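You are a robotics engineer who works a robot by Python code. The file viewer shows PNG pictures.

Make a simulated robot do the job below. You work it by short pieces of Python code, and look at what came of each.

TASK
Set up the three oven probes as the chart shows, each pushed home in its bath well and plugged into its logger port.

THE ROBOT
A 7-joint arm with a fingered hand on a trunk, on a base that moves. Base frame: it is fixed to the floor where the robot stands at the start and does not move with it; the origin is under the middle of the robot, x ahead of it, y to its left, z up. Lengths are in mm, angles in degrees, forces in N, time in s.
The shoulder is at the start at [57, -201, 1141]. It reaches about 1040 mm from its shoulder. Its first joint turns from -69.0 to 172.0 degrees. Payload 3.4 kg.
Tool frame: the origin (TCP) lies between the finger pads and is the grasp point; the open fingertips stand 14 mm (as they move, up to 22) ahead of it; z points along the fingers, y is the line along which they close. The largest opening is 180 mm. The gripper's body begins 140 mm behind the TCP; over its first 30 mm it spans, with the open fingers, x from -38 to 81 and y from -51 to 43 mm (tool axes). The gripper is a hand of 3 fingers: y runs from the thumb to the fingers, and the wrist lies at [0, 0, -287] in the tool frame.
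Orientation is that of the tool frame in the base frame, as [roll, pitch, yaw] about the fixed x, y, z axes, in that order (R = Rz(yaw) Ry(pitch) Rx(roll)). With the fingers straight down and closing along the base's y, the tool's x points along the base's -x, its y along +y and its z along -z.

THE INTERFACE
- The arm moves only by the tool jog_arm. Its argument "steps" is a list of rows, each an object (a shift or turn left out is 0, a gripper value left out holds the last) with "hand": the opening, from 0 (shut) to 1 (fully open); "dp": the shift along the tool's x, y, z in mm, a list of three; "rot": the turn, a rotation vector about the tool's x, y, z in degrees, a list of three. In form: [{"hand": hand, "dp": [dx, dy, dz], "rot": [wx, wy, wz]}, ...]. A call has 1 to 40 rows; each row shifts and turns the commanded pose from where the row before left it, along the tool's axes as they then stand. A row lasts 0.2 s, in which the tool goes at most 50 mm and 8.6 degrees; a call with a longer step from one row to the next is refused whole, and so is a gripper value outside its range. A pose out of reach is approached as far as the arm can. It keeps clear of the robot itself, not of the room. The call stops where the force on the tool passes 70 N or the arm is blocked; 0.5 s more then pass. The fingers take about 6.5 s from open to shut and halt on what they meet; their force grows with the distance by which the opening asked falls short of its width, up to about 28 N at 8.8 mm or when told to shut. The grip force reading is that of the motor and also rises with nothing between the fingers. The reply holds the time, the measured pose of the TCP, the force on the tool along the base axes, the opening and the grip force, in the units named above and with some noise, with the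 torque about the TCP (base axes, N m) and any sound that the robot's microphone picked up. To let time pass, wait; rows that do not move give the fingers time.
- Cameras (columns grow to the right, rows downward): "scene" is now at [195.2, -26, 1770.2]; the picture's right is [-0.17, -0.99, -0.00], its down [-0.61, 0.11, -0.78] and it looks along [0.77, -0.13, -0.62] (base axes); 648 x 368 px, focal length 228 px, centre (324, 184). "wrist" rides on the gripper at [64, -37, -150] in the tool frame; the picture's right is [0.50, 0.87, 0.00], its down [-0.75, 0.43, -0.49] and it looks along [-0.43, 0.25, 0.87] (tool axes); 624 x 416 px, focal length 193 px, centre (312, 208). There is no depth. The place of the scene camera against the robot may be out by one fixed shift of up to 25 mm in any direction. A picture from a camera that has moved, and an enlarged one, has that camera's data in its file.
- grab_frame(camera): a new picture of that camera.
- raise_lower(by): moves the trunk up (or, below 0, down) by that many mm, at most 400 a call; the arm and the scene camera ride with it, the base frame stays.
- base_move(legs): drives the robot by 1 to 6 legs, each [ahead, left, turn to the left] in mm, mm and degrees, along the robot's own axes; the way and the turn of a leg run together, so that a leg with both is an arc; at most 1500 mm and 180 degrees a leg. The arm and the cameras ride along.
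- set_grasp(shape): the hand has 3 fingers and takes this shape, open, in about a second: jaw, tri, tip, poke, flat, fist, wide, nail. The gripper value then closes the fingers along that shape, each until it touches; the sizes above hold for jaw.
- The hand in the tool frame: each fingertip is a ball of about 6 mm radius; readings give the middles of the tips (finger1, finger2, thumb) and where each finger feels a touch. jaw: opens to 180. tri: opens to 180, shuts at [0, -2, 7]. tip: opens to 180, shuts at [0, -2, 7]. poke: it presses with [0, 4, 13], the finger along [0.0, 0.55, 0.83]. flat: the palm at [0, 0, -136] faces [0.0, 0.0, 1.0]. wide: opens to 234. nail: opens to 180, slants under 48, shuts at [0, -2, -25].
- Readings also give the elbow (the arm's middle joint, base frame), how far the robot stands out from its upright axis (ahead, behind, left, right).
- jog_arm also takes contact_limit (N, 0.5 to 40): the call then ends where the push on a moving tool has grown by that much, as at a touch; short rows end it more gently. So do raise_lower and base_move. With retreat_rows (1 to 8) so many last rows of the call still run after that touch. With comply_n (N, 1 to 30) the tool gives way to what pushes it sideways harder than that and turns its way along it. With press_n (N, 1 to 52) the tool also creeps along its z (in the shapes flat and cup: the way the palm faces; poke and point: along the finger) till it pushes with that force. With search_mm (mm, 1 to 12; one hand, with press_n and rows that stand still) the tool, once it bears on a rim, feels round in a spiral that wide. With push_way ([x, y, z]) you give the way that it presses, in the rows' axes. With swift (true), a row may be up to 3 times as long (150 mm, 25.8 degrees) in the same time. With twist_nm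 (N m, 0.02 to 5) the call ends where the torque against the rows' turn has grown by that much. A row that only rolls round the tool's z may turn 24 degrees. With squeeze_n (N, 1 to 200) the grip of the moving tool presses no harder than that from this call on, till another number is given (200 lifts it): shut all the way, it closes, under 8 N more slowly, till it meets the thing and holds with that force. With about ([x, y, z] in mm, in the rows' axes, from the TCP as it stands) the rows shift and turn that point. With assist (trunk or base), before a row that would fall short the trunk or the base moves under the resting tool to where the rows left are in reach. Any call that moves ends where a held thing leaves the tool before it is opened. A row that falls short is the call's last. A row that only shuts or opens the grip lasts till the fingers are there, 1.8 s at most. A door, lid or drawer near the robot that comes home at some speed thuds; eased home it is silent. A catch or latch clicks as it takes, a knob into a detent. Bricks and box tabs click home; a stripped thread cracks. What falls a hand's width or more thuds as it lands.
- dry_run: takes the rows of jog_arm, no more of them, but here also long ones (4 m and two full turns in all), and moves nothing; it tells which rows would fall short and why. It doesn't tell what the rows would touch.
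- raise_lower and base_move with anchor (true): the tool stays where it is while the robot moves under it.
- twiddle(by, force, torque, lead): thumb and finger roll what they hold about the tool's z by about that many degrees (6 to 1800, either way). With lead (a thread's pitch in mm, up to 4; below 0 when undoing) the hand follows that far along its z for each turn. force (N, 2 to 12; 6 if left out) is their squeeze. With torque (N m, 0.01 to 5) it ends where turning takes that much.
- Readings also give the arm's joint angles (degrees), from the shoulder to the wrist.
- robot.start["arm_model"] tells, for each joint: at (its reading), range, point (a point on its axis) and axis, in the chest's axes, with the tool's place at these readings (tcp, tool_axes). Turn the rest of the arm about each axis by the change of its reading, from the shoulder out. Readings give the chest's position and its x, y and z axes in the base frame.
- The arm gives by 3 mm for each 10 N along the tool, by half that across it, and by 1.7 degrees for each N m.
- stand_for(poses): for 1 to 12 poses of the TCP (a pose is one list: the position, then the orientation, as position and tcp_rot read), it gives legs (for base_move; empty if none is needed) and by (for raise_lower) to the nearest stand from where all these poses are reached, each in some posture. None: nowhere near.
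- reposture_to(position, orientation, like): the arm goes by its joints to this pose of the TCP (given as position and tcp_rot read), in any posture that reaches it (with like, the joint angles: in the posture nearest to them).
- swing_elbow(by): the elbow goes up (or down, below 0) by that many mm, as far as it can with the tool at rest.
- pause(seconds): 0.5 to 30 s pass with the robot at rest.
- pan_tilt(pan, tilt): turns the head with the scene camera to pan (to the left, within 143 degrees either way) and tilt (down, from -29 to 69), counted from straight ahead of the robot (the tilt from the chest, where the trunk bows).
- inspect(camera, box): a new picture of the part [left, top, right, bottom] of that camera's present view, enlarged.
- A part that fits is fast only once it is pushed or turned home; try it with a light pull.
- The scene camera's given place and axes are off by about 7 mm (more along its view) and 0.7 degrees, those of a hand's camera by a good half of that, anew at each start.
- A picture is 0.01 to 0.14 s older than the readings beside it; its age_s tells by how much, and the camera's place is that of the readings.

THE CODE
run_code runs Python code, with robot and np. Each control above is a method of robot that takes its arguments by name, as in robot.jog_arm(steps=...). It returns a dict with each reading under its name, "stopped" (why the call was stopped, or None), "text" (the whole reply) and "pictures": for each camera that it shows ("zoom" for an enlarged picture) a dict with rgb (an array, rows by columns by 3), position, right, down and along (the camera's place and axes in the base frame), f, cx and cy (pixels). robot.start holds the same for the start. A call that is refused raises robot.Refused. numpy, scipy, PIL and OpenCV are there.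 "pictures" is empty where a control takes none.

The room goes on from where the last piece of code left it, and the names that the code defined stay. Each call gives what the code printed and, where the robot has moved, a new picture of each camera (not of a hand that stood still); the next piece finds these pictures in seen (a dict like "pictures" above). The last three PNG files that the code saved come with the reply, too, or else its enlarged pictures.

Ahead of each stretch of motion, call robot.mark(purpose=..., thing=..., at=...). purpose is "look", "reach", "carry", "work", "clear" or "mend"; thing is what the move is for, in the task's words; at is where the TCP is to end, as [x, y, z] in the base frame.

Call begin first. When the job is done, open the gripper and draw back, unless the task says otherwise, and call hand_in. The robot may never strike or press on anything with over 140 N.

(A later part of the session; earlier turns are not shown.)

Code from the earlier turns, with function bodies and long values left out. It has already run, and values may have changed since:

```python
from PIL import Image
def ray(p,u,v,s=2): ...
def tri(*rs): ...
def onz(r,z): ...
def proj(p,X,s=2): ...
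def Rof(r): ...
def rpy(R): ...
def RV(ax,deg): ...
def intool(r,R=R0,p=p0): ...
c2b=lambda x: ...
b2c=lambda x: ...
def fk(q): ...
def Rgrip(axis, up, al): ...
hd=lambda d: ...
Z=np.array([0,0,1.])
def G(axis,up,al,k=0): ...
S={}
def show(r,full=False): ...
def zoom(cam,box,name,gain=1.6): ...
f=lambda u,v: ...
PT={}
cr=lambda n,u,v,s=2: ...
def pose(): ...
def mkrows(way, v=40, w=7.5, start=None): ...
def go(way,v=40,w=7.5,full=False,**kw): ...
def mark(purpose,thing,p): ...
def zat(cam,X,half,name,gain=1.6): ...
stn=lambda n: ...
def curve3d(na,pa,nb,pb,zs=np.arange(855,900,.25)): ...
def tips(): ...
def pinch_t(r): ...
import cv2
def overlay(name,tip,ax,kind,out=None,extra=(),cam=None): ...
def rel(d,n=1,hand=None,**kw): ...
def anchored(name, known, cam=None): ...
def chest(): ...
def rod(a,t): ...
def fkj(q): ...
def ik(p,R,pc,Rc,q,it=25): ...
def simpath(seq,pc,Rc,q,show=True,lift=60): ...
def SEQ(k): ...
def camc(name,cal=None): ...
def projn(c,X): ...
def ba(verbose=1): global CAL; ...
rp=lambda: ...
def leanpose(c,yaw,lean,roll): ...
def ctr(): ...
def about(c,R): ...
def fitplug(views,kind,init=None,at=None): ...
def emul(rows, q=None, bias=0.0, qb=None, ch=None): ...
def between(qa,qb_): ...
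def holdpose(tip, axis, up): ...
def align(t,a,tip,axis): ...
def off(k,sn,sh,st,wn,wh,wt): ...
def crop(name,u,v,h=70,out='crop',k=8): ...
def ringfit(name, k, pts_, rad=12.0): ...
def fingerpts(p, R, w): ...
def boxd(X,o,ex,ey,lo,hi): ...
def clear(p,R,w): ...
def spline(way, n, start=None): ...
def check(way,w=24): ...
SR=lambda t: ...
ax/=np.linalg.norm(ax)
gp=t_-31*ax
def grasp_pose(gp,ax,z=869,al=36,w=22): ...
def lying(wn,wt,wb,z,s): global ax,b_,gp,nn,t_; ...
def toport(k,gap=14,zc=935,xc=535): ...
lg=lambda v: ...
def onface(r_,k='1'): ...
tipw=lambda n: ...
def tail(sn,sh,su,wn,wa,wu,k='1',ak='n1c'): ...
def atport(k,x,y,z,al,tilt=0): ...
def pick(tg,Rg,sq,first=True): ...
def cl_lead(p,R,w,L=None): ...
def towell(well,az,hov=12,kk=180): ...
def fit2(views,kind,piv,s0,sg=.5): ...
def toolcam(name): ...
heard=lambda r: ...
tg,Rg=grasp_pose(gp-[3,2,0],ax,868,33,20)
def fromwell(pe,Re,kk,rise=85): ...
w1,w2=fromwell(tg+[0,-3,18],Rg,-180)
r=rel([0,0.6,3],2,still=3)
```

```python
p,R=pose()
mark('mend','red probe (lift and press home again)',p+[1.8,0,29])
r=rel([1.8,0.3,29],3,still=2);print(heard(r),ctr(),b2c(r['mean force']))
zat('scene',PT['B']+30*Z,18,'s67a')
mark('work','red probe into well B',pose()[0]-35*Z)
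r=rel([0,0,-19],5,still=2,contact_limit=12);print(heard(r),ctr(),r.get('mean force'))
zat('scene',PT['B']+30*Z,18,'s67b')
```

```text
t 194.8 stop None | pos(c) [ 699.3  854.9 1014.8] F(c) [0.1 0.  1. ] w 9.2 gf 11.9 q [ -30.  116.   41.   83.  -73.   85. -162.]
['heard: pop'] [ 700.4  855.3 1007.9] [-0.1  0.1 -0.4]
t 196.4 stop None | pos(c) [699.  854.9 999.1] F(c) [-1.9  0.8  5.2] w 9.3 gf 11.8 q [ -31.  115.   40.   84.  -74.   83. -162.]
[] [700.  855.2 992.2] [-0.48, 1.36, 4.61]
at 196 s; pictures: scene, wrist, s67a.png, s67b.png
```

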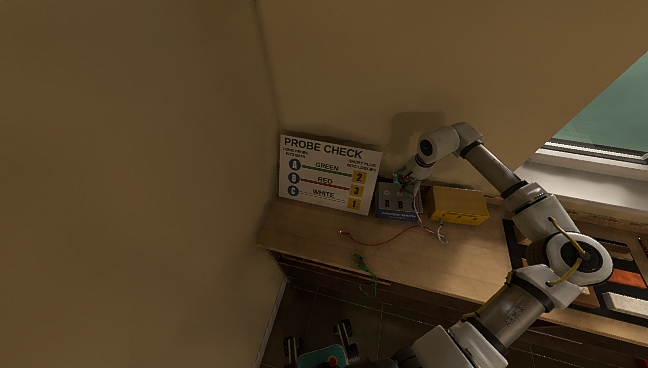

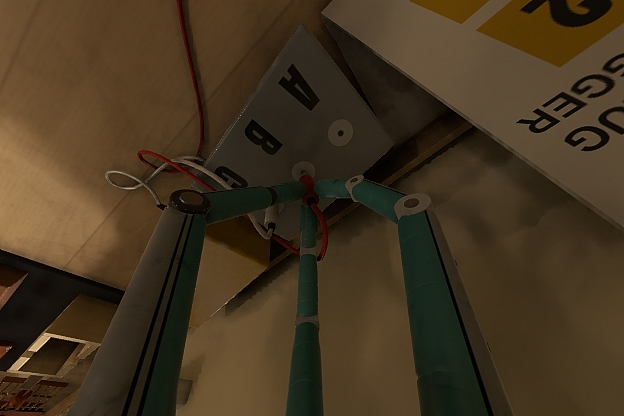

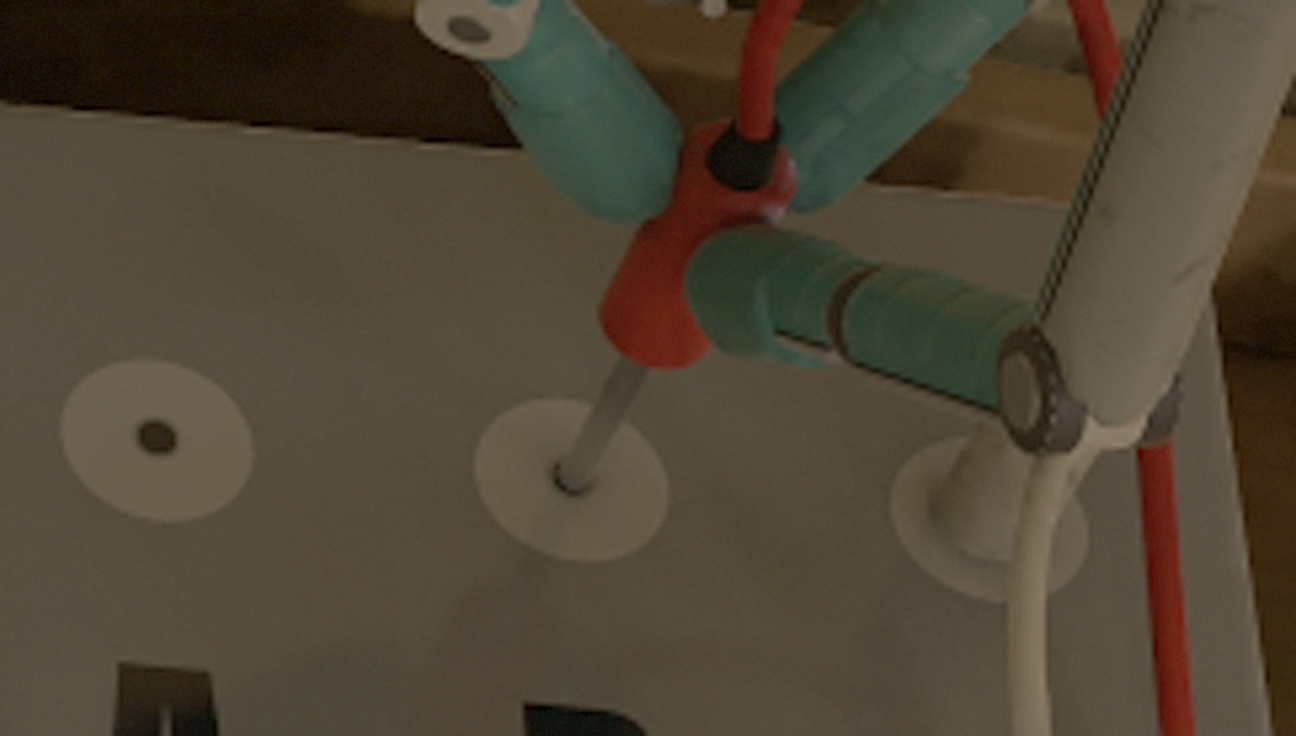

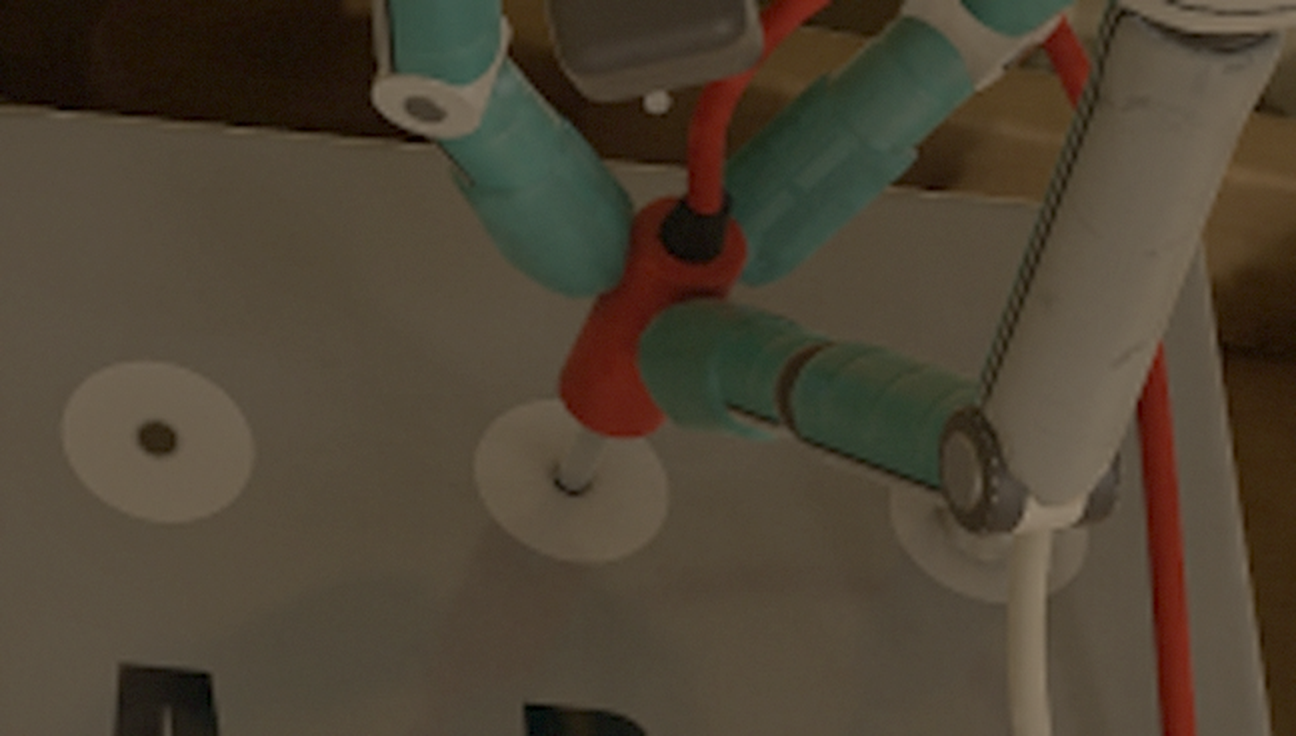

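```python
r=rel([-1.2,-0.5,-29],8,still=2,contact_limit=13);print(heard(r),ctr(),r.get('mean force'),S['fingertips'])
zat('scene',PT['B']+30*Z,18,'s68a')
```

```text
t 199.0 stop stopped in row 10: the force on the tool changed by as much as was asked; the commanded pose now lies on the row's line, as far along as the tool got | pos(c) [698.6 854.4 977.1] F(c) [-2.7  0.9  5.3] w 10.8 gf 12.3 q [ -32.  114.   39.   85.  -75.   80. -161.]
['heard: snap'] [699.7 854.8 970.2] [-1.22, 1.25, 17.74] [[9.8, 7.3, 7.4], [-9.0, 5.8, 7.1], [-0.5, -8.8, 6.2]]
at 199 s; pictures: scene, wrist, s68a.png
```

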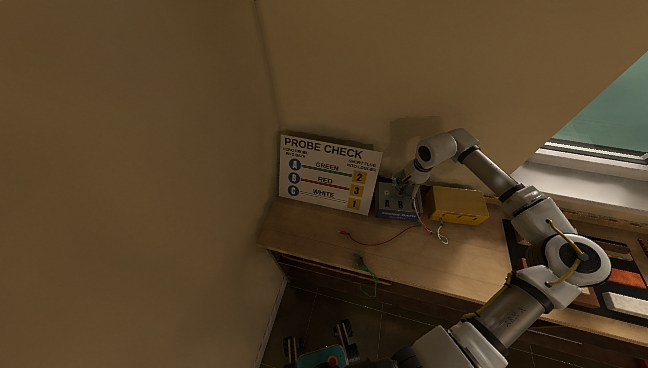

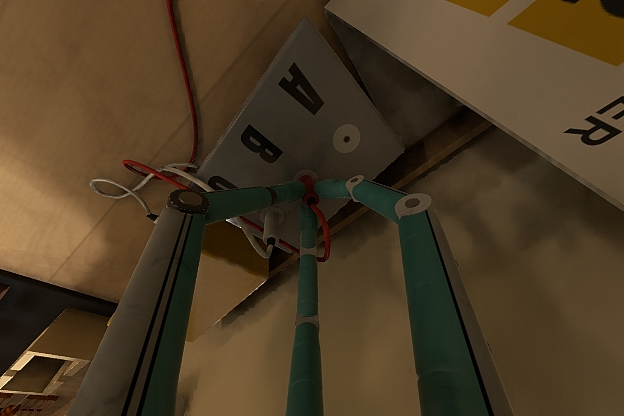

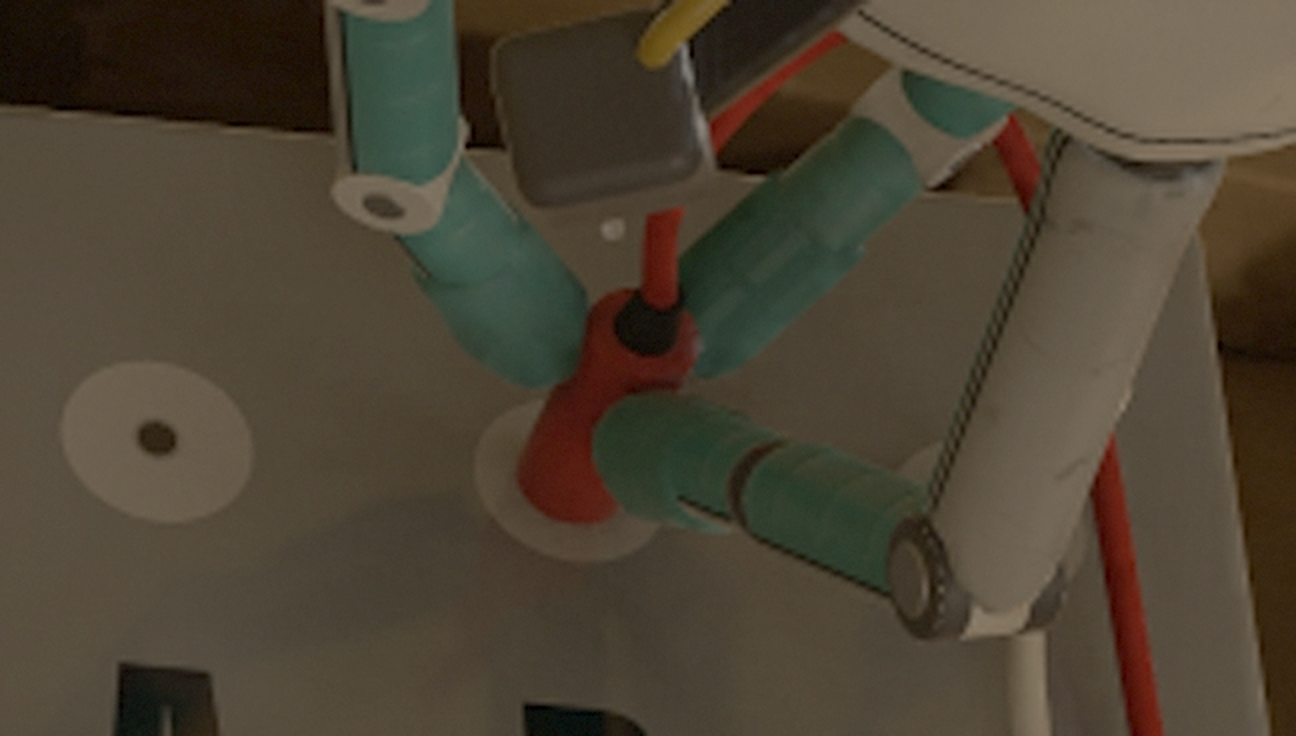

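```python
mark('work','red probe (light pull)',pose()[0]+3*Z)
for d in(5,1.5,1.5):
    r=rel([0,0,d],1,still=2);f=b2c(r['mean force']);print(heard(r),ctr(),f)
    if f[2]<-1.8: break
zat('wrist',PT['B']+25*Z,55,'w69a');zat('scene',PT['B']+30*Z,18,'s69a')
```

```text
t 199.6 stop None | pos(c) [698.2 855.1 978. ] F(c) [-1.6  1.2 -2.7] w 10.3 gf 12.1 q [ -31.  114.   39.   85.  -75.   81. -161.]
[] [699.3 855.5 971.1] [-1.5  1.6 -1.4]
t 200.5 stop None | pos(c) [699.2 855.9 979.7] F(c) [-3.2  0.6 -6.6] w 10.1 gf 11.9 q [ -31.  114.   39.   85.  -74.   81. -161.]
[] [700.3 856.3 972.8] [-2.2  0.6 -6.2]
at 201 s; pictures: scene, wrist, w69a.png, s69a.png
```

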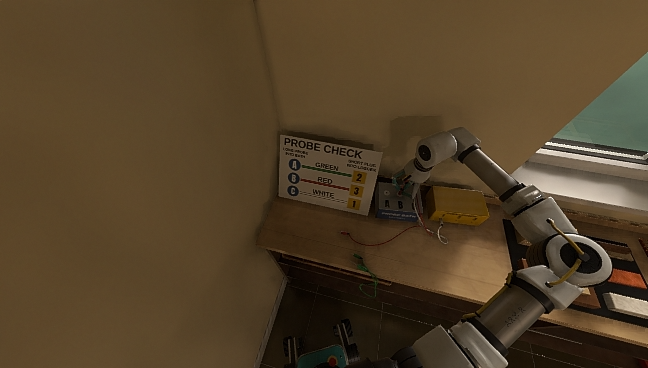

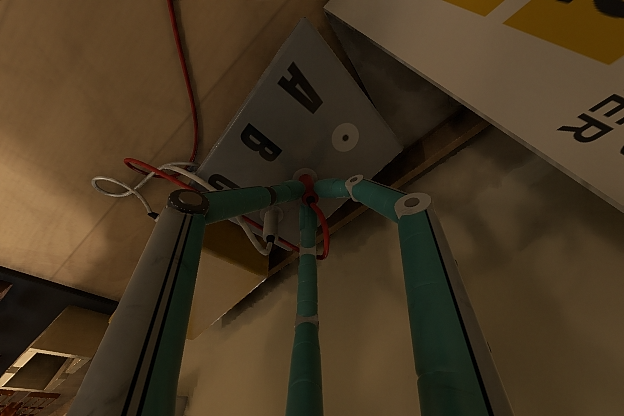

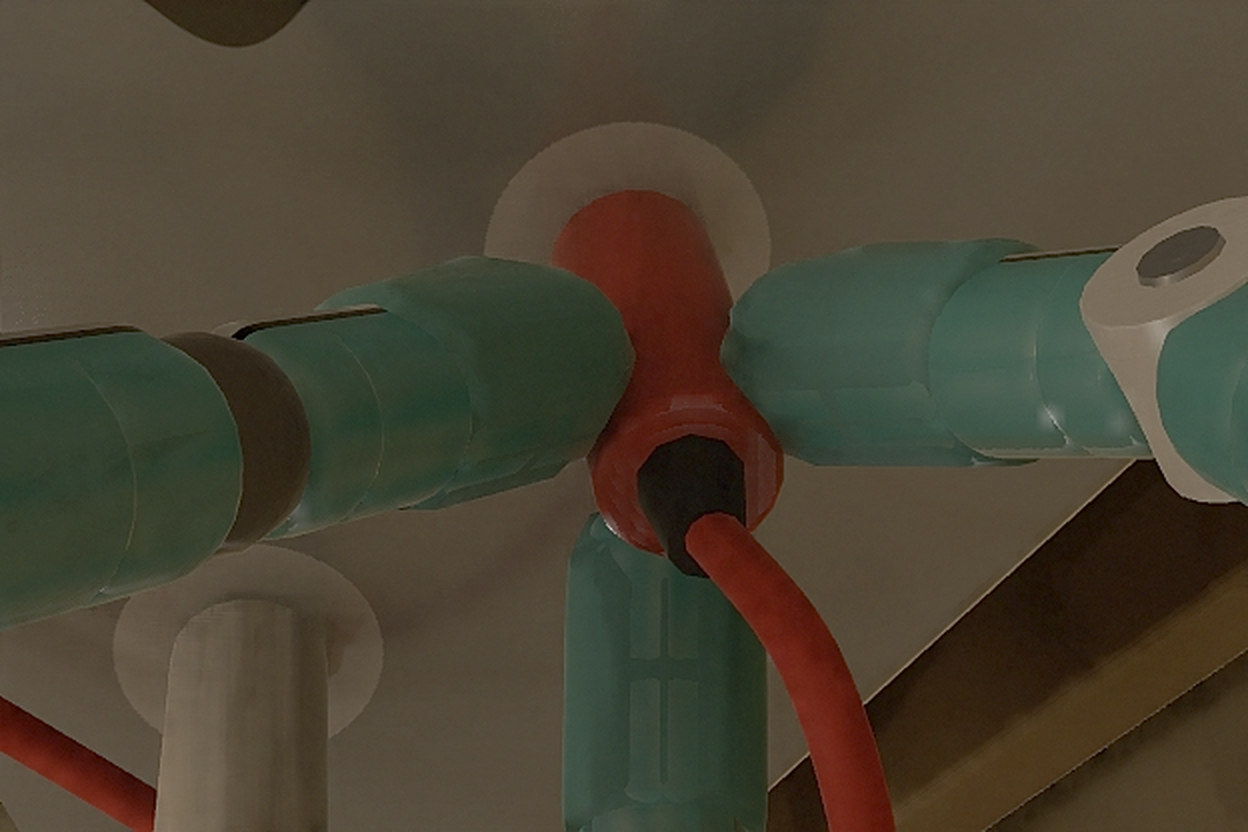

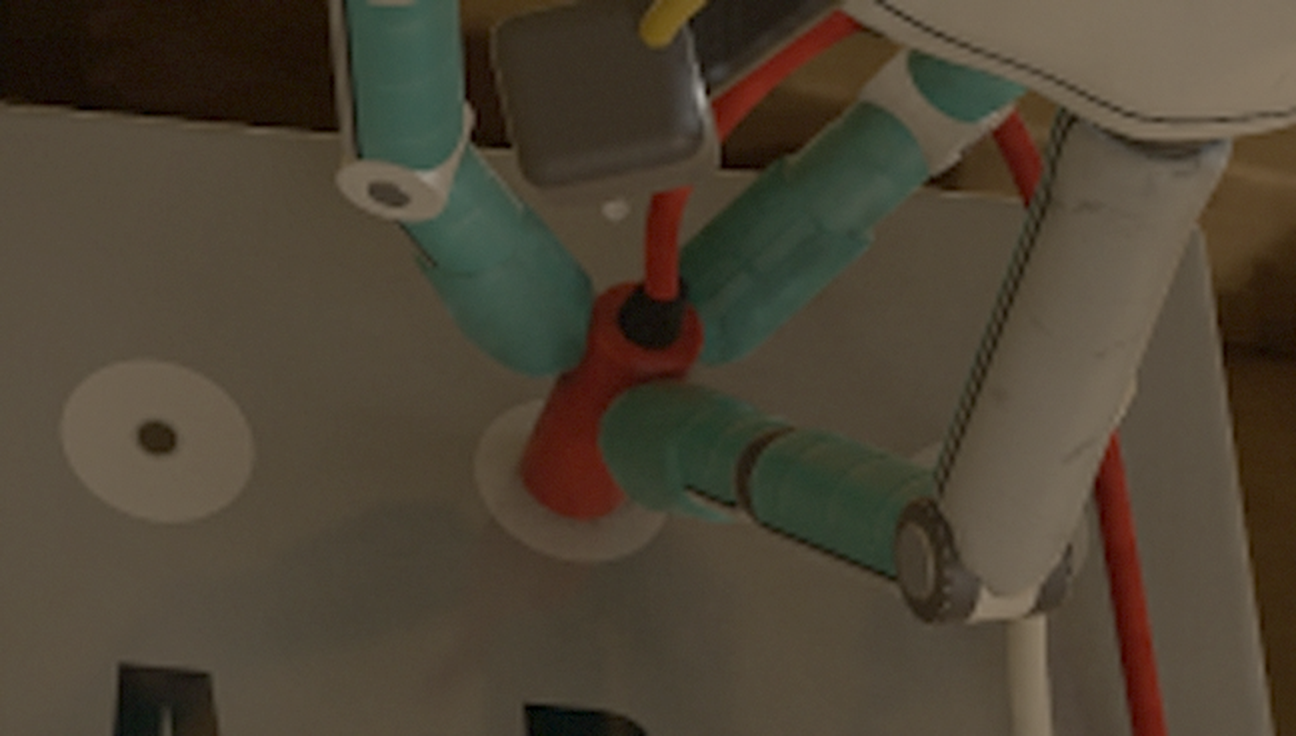

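```python
p,R=pose()
r=rel([-0.8,0.3,-5],2,still=2);print(heard(r),ctr(),b2c(r['mean force']))
p,R=pose()
mark('clear','red probe',p+[0,-6,72])
r=go([(p+1*Z,R,25,3),(p+38*Z,R,25,2),(p+[0,-6,72],R,25,2)],squeeze_n=200);print(heard(r))
zat('wrist',PT['C']+25*Z,90,'w70a');zat('scene',PT['C']+[-20,20,30],34,'s70a')
```

```text
t 201.4 stop None | pos(c) [698.8 855.9 979. ] F(c) [ 0.3 -0.8  3.5] w 10.1 gf 12.2 q [ -31.  114.   39.   86.  -75.   80. -161.]
[] [699.9 856.3 972.1] [-0.6 -0.6  2.7]
t 205.1 stop None | pos(c) [ 699.3  848.6 1048.8] F(c) [ 0.6 -1.   0.9] w 23.5 gf 0.1 q [ -26.  117.   40.   81.  -72.   87. -164.]
[]
at 205 s; pictures: scene, wrist, w70a.png, s70a.png
```

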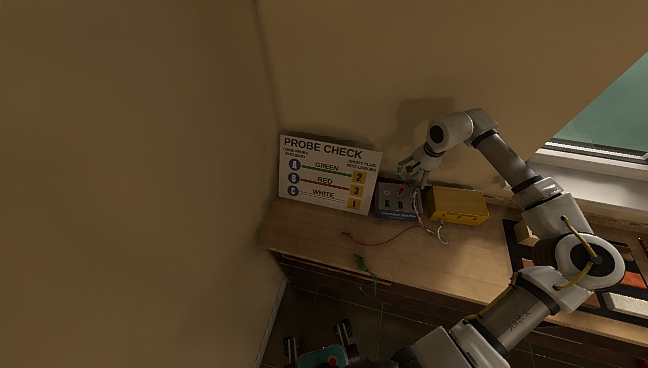

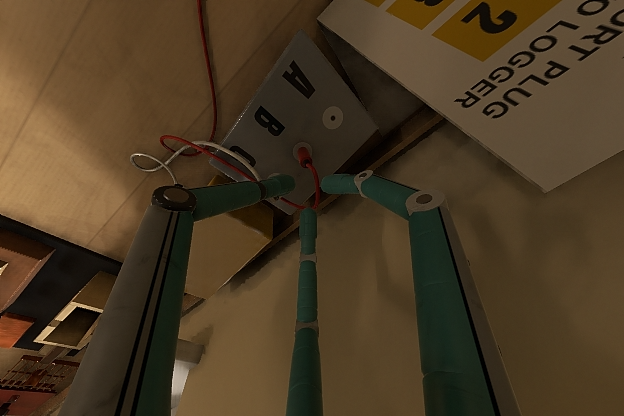

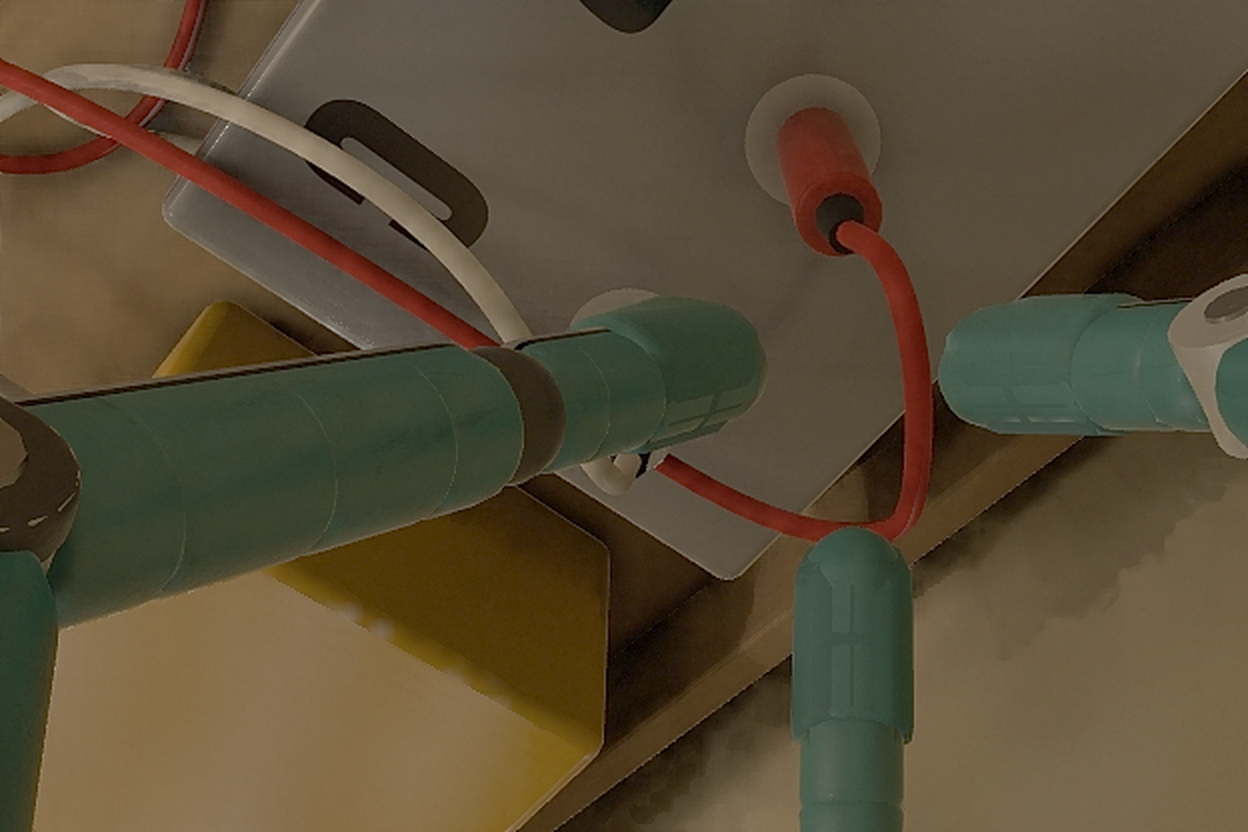

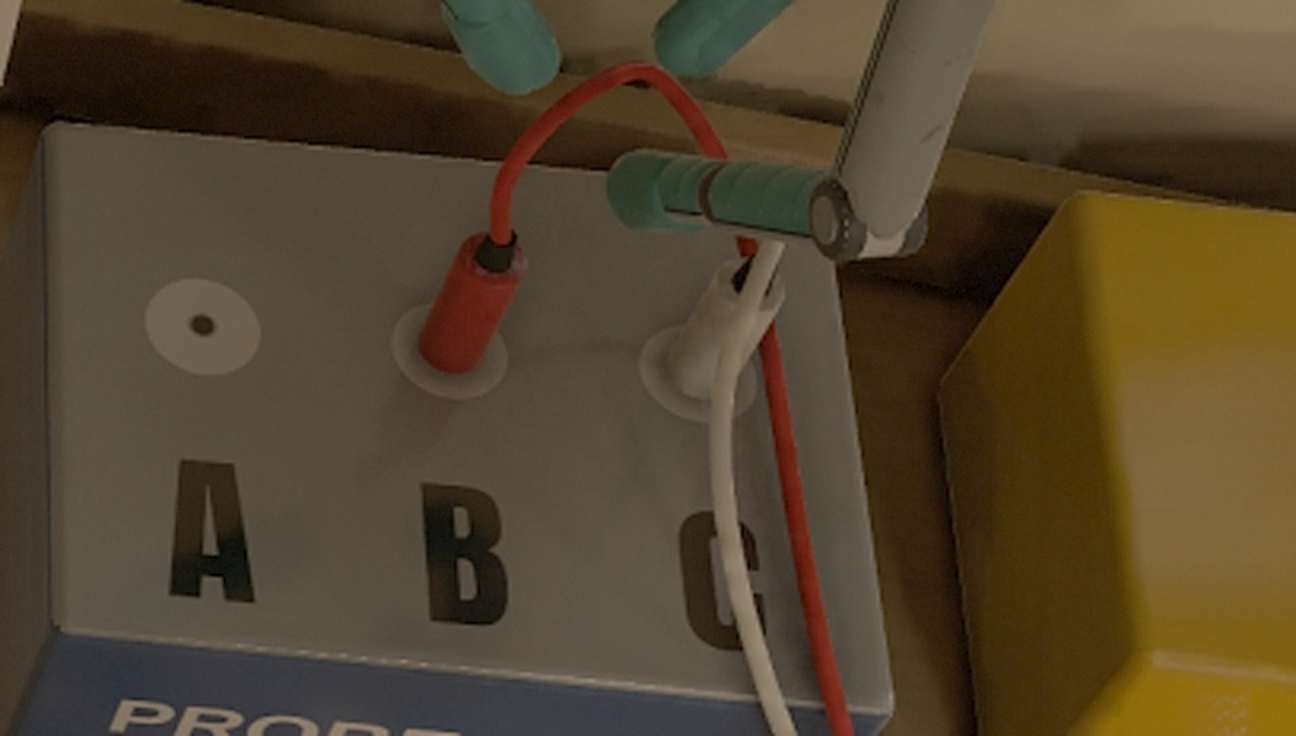

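```python
zat('scene',PT['B']+30*Z,18,'s71a');zat('wrist',PT['B']+15*Z,40,'w71a')
ims=[]
for n in('s62a','s63a','s64a','s68a','s69a','s71a'):
    im=Image.open(n+'.png').crop((460,400,690,580)).resize((690,540),Image.BICUBIC);a=np.array(im).astype(float);a=np.clip((a-30)*2.6,0,255).astype(np.uint8)
    cv2.putText(a,n,(10,30),0,1,(255,255,255),2);ims.append(a)
    q=np.array(Image.open(n+'.png')).astype(float);red=(q[:,:,0]-q[:,:,1])[470:560,560:600].mean(1);th=(red[:25].mean()+red[-20:].mean())/2;i=np.where(red>th)[0].max();e1=470+i+(red[i]-th)/(red[i]-red[i+1])
    g=q[535:590,570:600].sum(2).mean(1);th=(g[8:18].mean()+g[-20:-10].mean())/2;i=np.where(g[:36]>th)[0].max();e2=535+i+(g[i]-th)/(g[i]-g[i+1]);print(n,round(e1,1),round(e2,1),round(e2-e1,1))
Image.fromarray(np.vstack([np.hstack(ims[:3]),np.hstack(ims[3:])])).save('cmp71.png')
cs=anchored('s70a',{'B':(450,351),'C':(698,372)});cw=anchored('w70a',{'B':(813,142)})
sp=np.array([(497,240),(505,170),(550,118),(635,70),(680,100),(720,155),(748,245),(768,335),(785,450),(812,600),(842,730)],float)
sp=np.concatenate([np.linspace(sp[i],sp[i+1],15) for i in range(len(sp)-1)])
for u,rg in [((850,235),(0,20)),((905,300),(5,40)),((920,450),(20,50)),((880,530),(40,70)),((780,520),(55,90)),((670,467),(70,105)),((480,340),(100,140)),((300,235),(110,150))]:
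    print(u,min((tri(ray(cw,*u),ray(cs,*s_)) for s_ in sp[rg[0]:rg[1]]),key=lambda z:z[1][0]))
```

```text
s62a 512.5 560.9 48.4
s63a 522.8 560.5 37.7
s64a 525.7 561.9 36.2
s68a 522.5 561.3 38.9
s69a 517.3 561.2 44.0
s71a 517.0 560.4 43.4
(850, 235) (array([703.1, 854.3, 984.4]), [0.1, 0.1])
(905, 300) (array([720.5, 852.6, 978.3]), [0.0, 0.0])
(920, 450) (array([734.9, 840.8, 996. ]), [0.2, 0.2])
(880, 530) (array([751.3, 821.1, 981.8]), [0.0, 0.0])
(780, 520) (array([735.3, 810.5, 984.3]), [0.0, 0.0])
(670, 467) (array([714.1, 804.2, 983.7]), [0.0, 0.0])
(480, 340) (array([683. , 788.3, 958.3]), [0.0, 0.0])
(300, 235) (array([648.6, 788.7, 973. ]), [0.0, 0.0])
at 205 s; pictures: s71a.png, w71a.png
```

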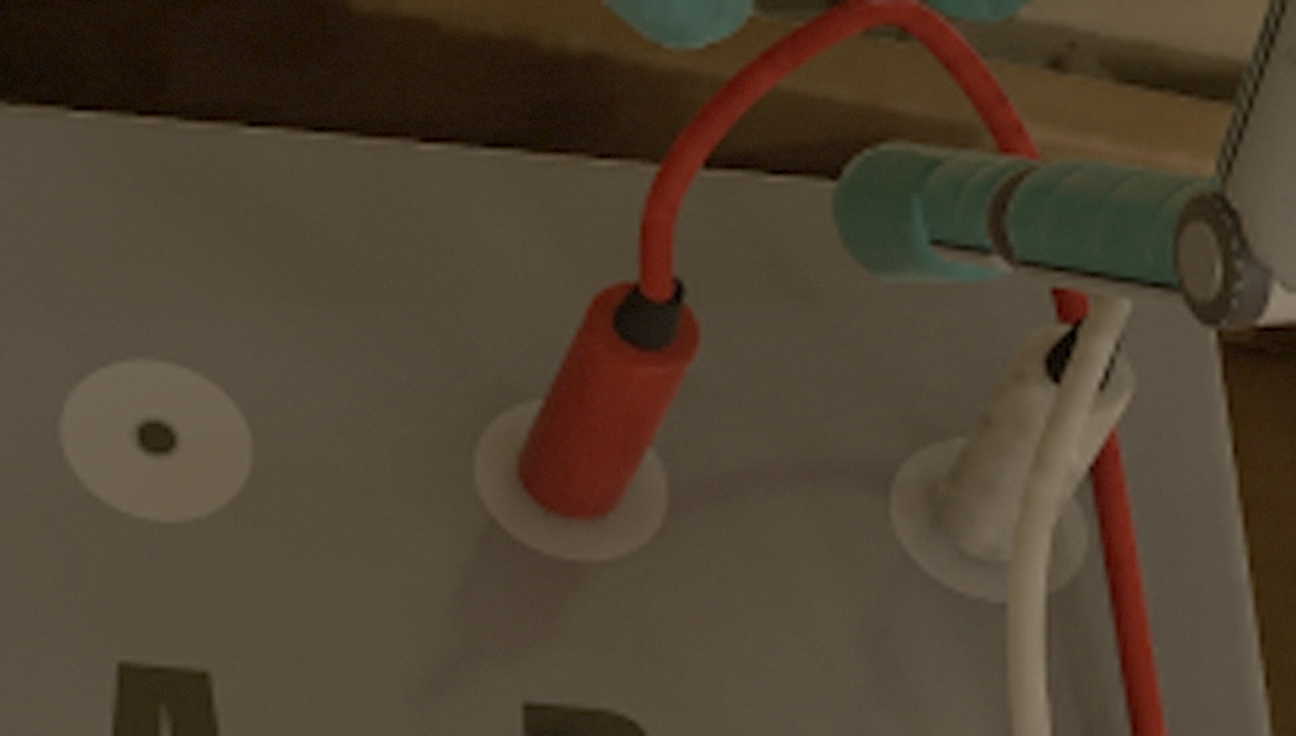

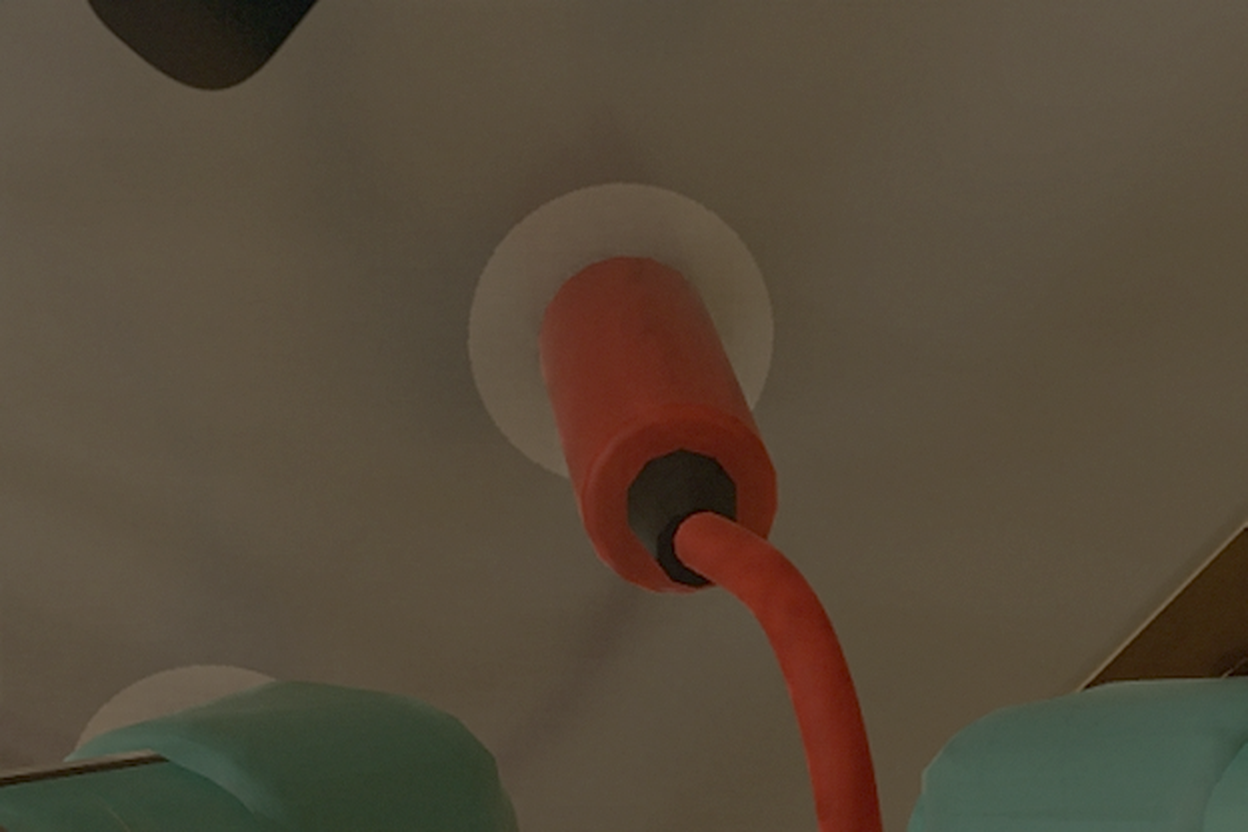

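```python
for z in(948,952,956,960,965,970,975):
    a=onz(ray(cs,768,335),z);b=onz(ray(cs,748,245),z+3);c_=onz(ray(cw,670,467),z+2);d_=onz(ray(cw,480,340),z-3)
    dist=lambda a,b:np.cross((b-a)[:2]/np.linalg.norm((b-a)[:2]),(PT['C']-a)[:2])
    print(z,a,round(float(dist(a,b)),1),c_,round(float(dist(d_,c_)),1))
p,R=pose()
R2=G(-Z,hd(165),8,0);cB=np.array([700.2,855.6,973.5]);pB=about(cB,R2)
way=[(pB+45*Z,R2,24,4),(pB,R2,24,3)]
check(way);print(cl_lead(pB,R2,24))
```

```text
948 [718.1 789.2 948. ] 16.1 [729.  790.2 950. ] 16.4
952 [715.2 790.4 952. ] 14.2 [727.2 791.8 954. ] 14.4
956 [712.4 791.6 956. ] 12.3 [725.5 793.5 958. ] 12.5
960 [709.6 792.8 960. ] 10.4 [723.7 795.2 962. ] 10.6
965 [706.  794.2 965. ] 8.1 [721.5 797.3 967. ] 8.1
970 [702.5 795.7 970. ] 5.7 [719.3 799.3 972. ] 5.7
975 [698.9 797.2 975. ] 3.3 [717.1 801.4 977. ] 3.3
8 rows {'chart': 61.0, 'bath': 17.0, 'logger': 108.7, 'top': 103.0} (array([ -31.,  120.,   35.,   83.,  -73.,   81., -125.]), 408, array([ 404.,  617., 1288.]), np.float64(0.0)) every row is in reach
4.5
at 205 s; pictures: scene, wrist
```

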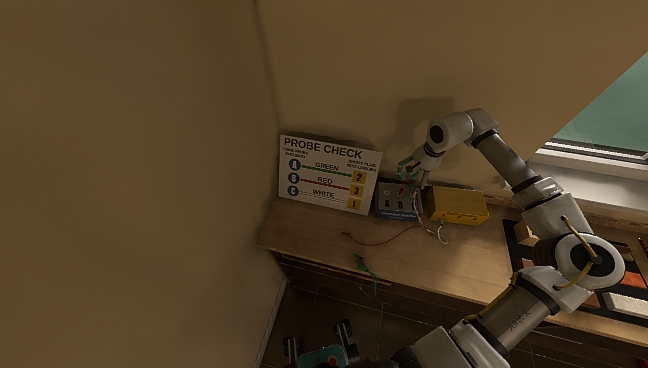

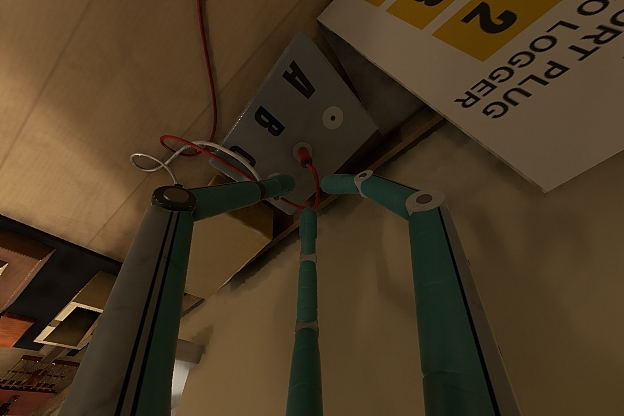

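```python
R2=G(-Z,hd(170),8,0);cB=np.array([700.0,855.6,974]);pB=about(cB,R2)
mark('mend','red probe (press down again)',pB)
r=go([(pB+45*Z,R2,24,4),(pB,R2,24,3)])
print(ctr())
zat('wrist',PT['B']+25*Z,55,'w72a')
```

```text
t 207.1 stop None | pos(c) [699.9 854.9 981.3] F(c) [-0.2 -0.2  0.2] w 23.5 gf 0.1 q [ -30.  120.   35.   84.  -73.   81. -130.]
[700.9 854.7 974.4]
at 207 s; pictures: scene, wrist, w72a.png
```

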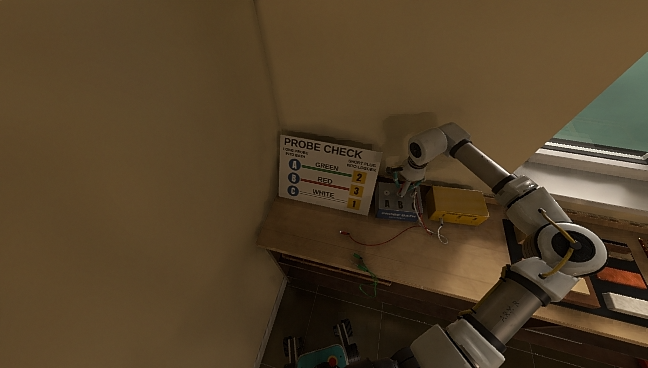

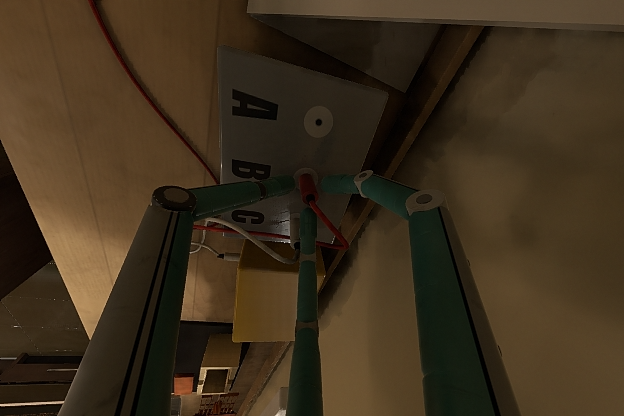

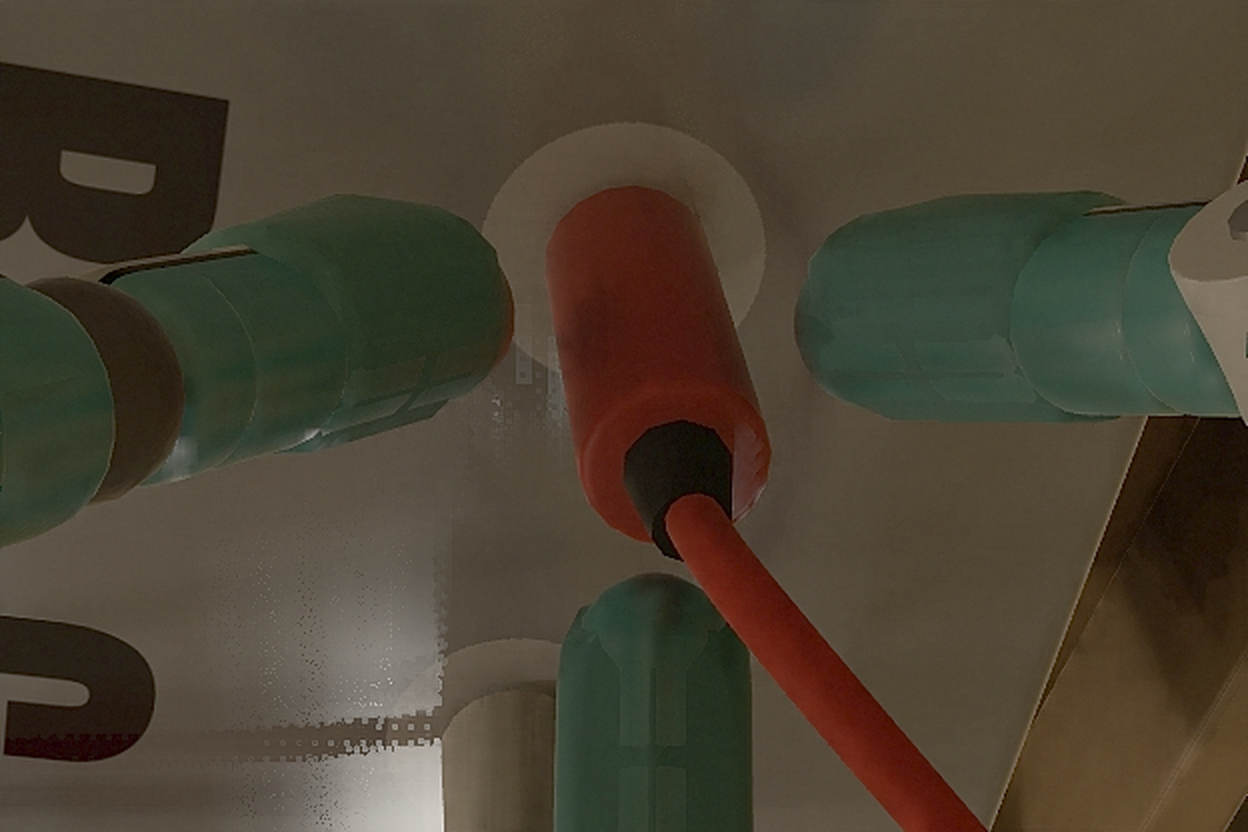

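```python
p,R=pose()
r=go([(p,R,0,1)],squeeze_n=12);print(ctr())
mark('work','red probe into well B',p-2*Z)
r=rel([-1,0,-10.5],4,still=2);print(heard(r),ctr(),b2c(r['mean force']))
zat('wrist',PT['B']+25*Z,55,'w73a');zat('scene',PT['B']+30*Z,18,'s73a')
```

```text
t 208.7 stop None | pos(c) [700.2 855.4 980.8] F(c) [-0.6  0.6 -0.4] w 8.9 gf 8.6 q [ -31.  120.   35.   84.  -73.   81. -130.]
[701.1 855.2 973.9]
t 210.0 stop None | pos(c) [698.9 857.2 978.1] F(c) [ 1.2 -0.7 11.6] w 10.3 gf 12.0 q [ -31.  119.   35.   84.  -74.   80. -130.]
[] [700.  857.  971.2] [ 0.9 -1.2 10.3]
at 210 s; pictures: scene, wrist, w73a.png, s73a.png
```

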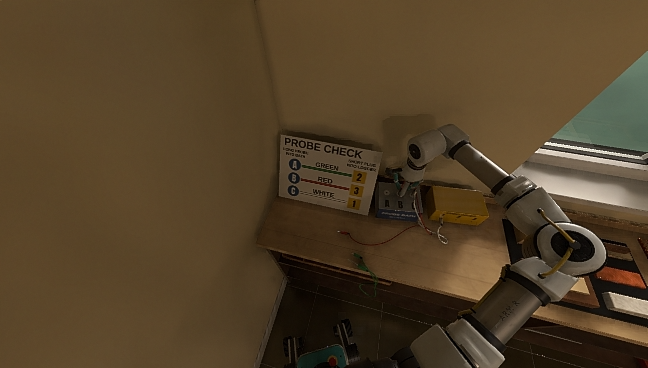

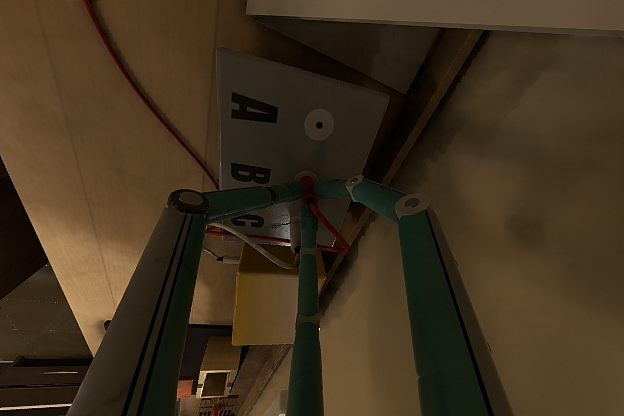

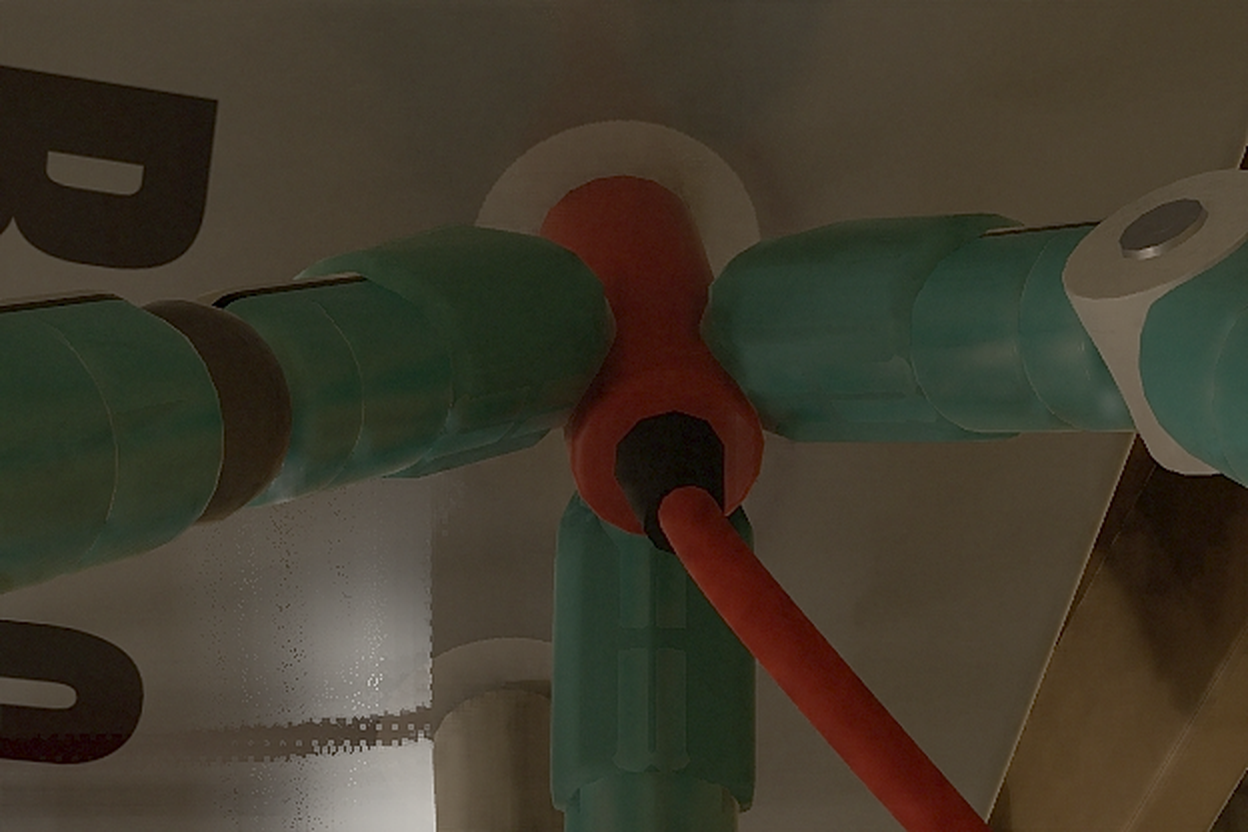

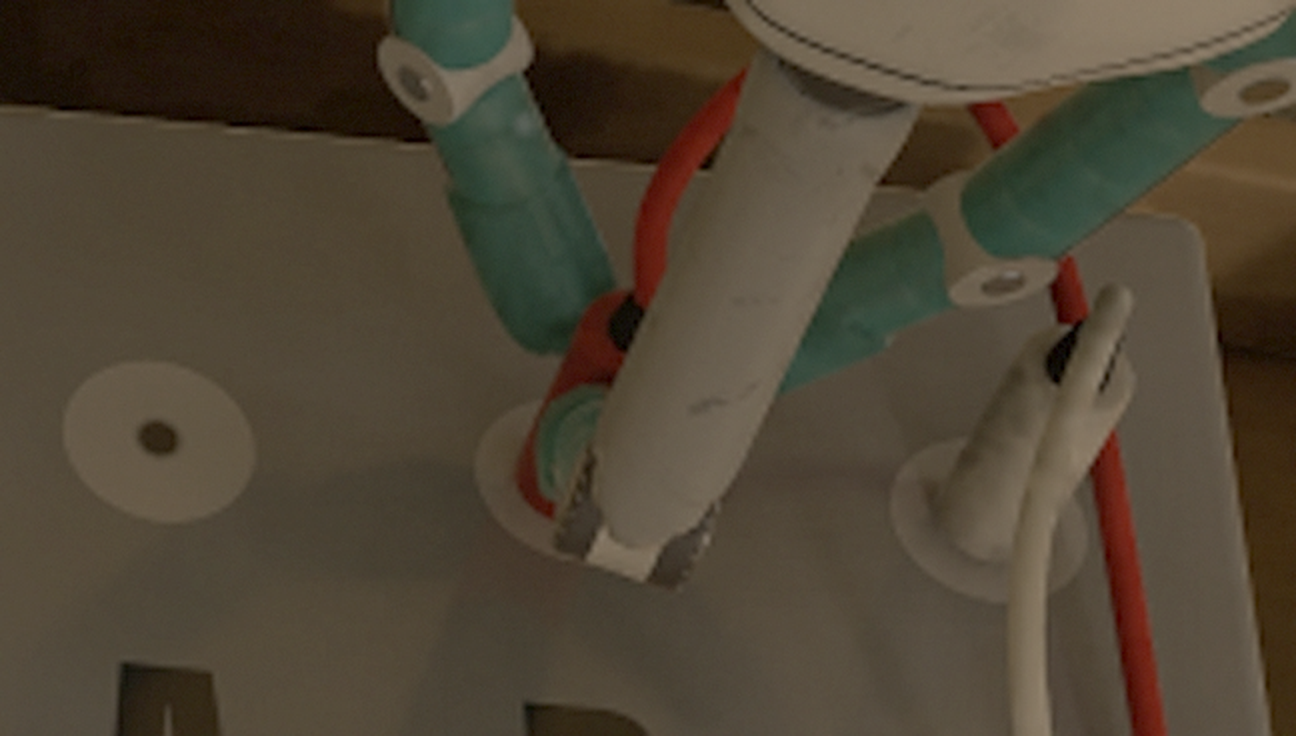

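```python
mark('work','red probe (light pull)',pose()[0]+1*Z)
def lightpull(d,first,lim=1.5,n=4,step=1.0):
    d=np.array(d,float)
    for x in [first]+[step]*n:
        r=rel(d*x,max(1,int(x/3)),still=3);f=b2c(r['mean force']);print('   ',heard(r),ctr(),f,round(f@d,1))
        if f@d<-lim: return True
    return False
print(lightpull(Z,8.5,n=2))
zat('wrist',PT['B']+25*Z,55,'w74a')
```

```text
t 211.2 stop None | pos(c) [699.3 856.6 979.2] F(c) [ 1.4 -0.3  0.2] w 9.4 gf 9.6 q [ -30.  120.   35.   84.  -73.   81. -130.]
    [] [700.3 856.4 972.3] [ 1.3 -0.4  0.2] 0.2
t 212.1 stop None | pos(c) [699.2 856.7 979.3] F(c) [ 1.1  0.6 -0.2] w 9.6 gf 8.1 q [ -30.  120.   35.   84.  -73.   81. -130.]
    [] [700.1 856.5 972.4] [ 1.9 -0.1  0.1] 0.1
t 213.0 stop None | pos(c) [699.1 856.6 979.5] F(c) [ 1.5  0.8 -0.1] w 9.6 gf 8.3 q [ -30.  120.   35.   84.  -73.   81. -130.]
    [] [700.1 856.4 972.6] [1.7 0.3 0.1] 0.1
False
at 213 s; pictures: scene, wrist, w74a.png
```

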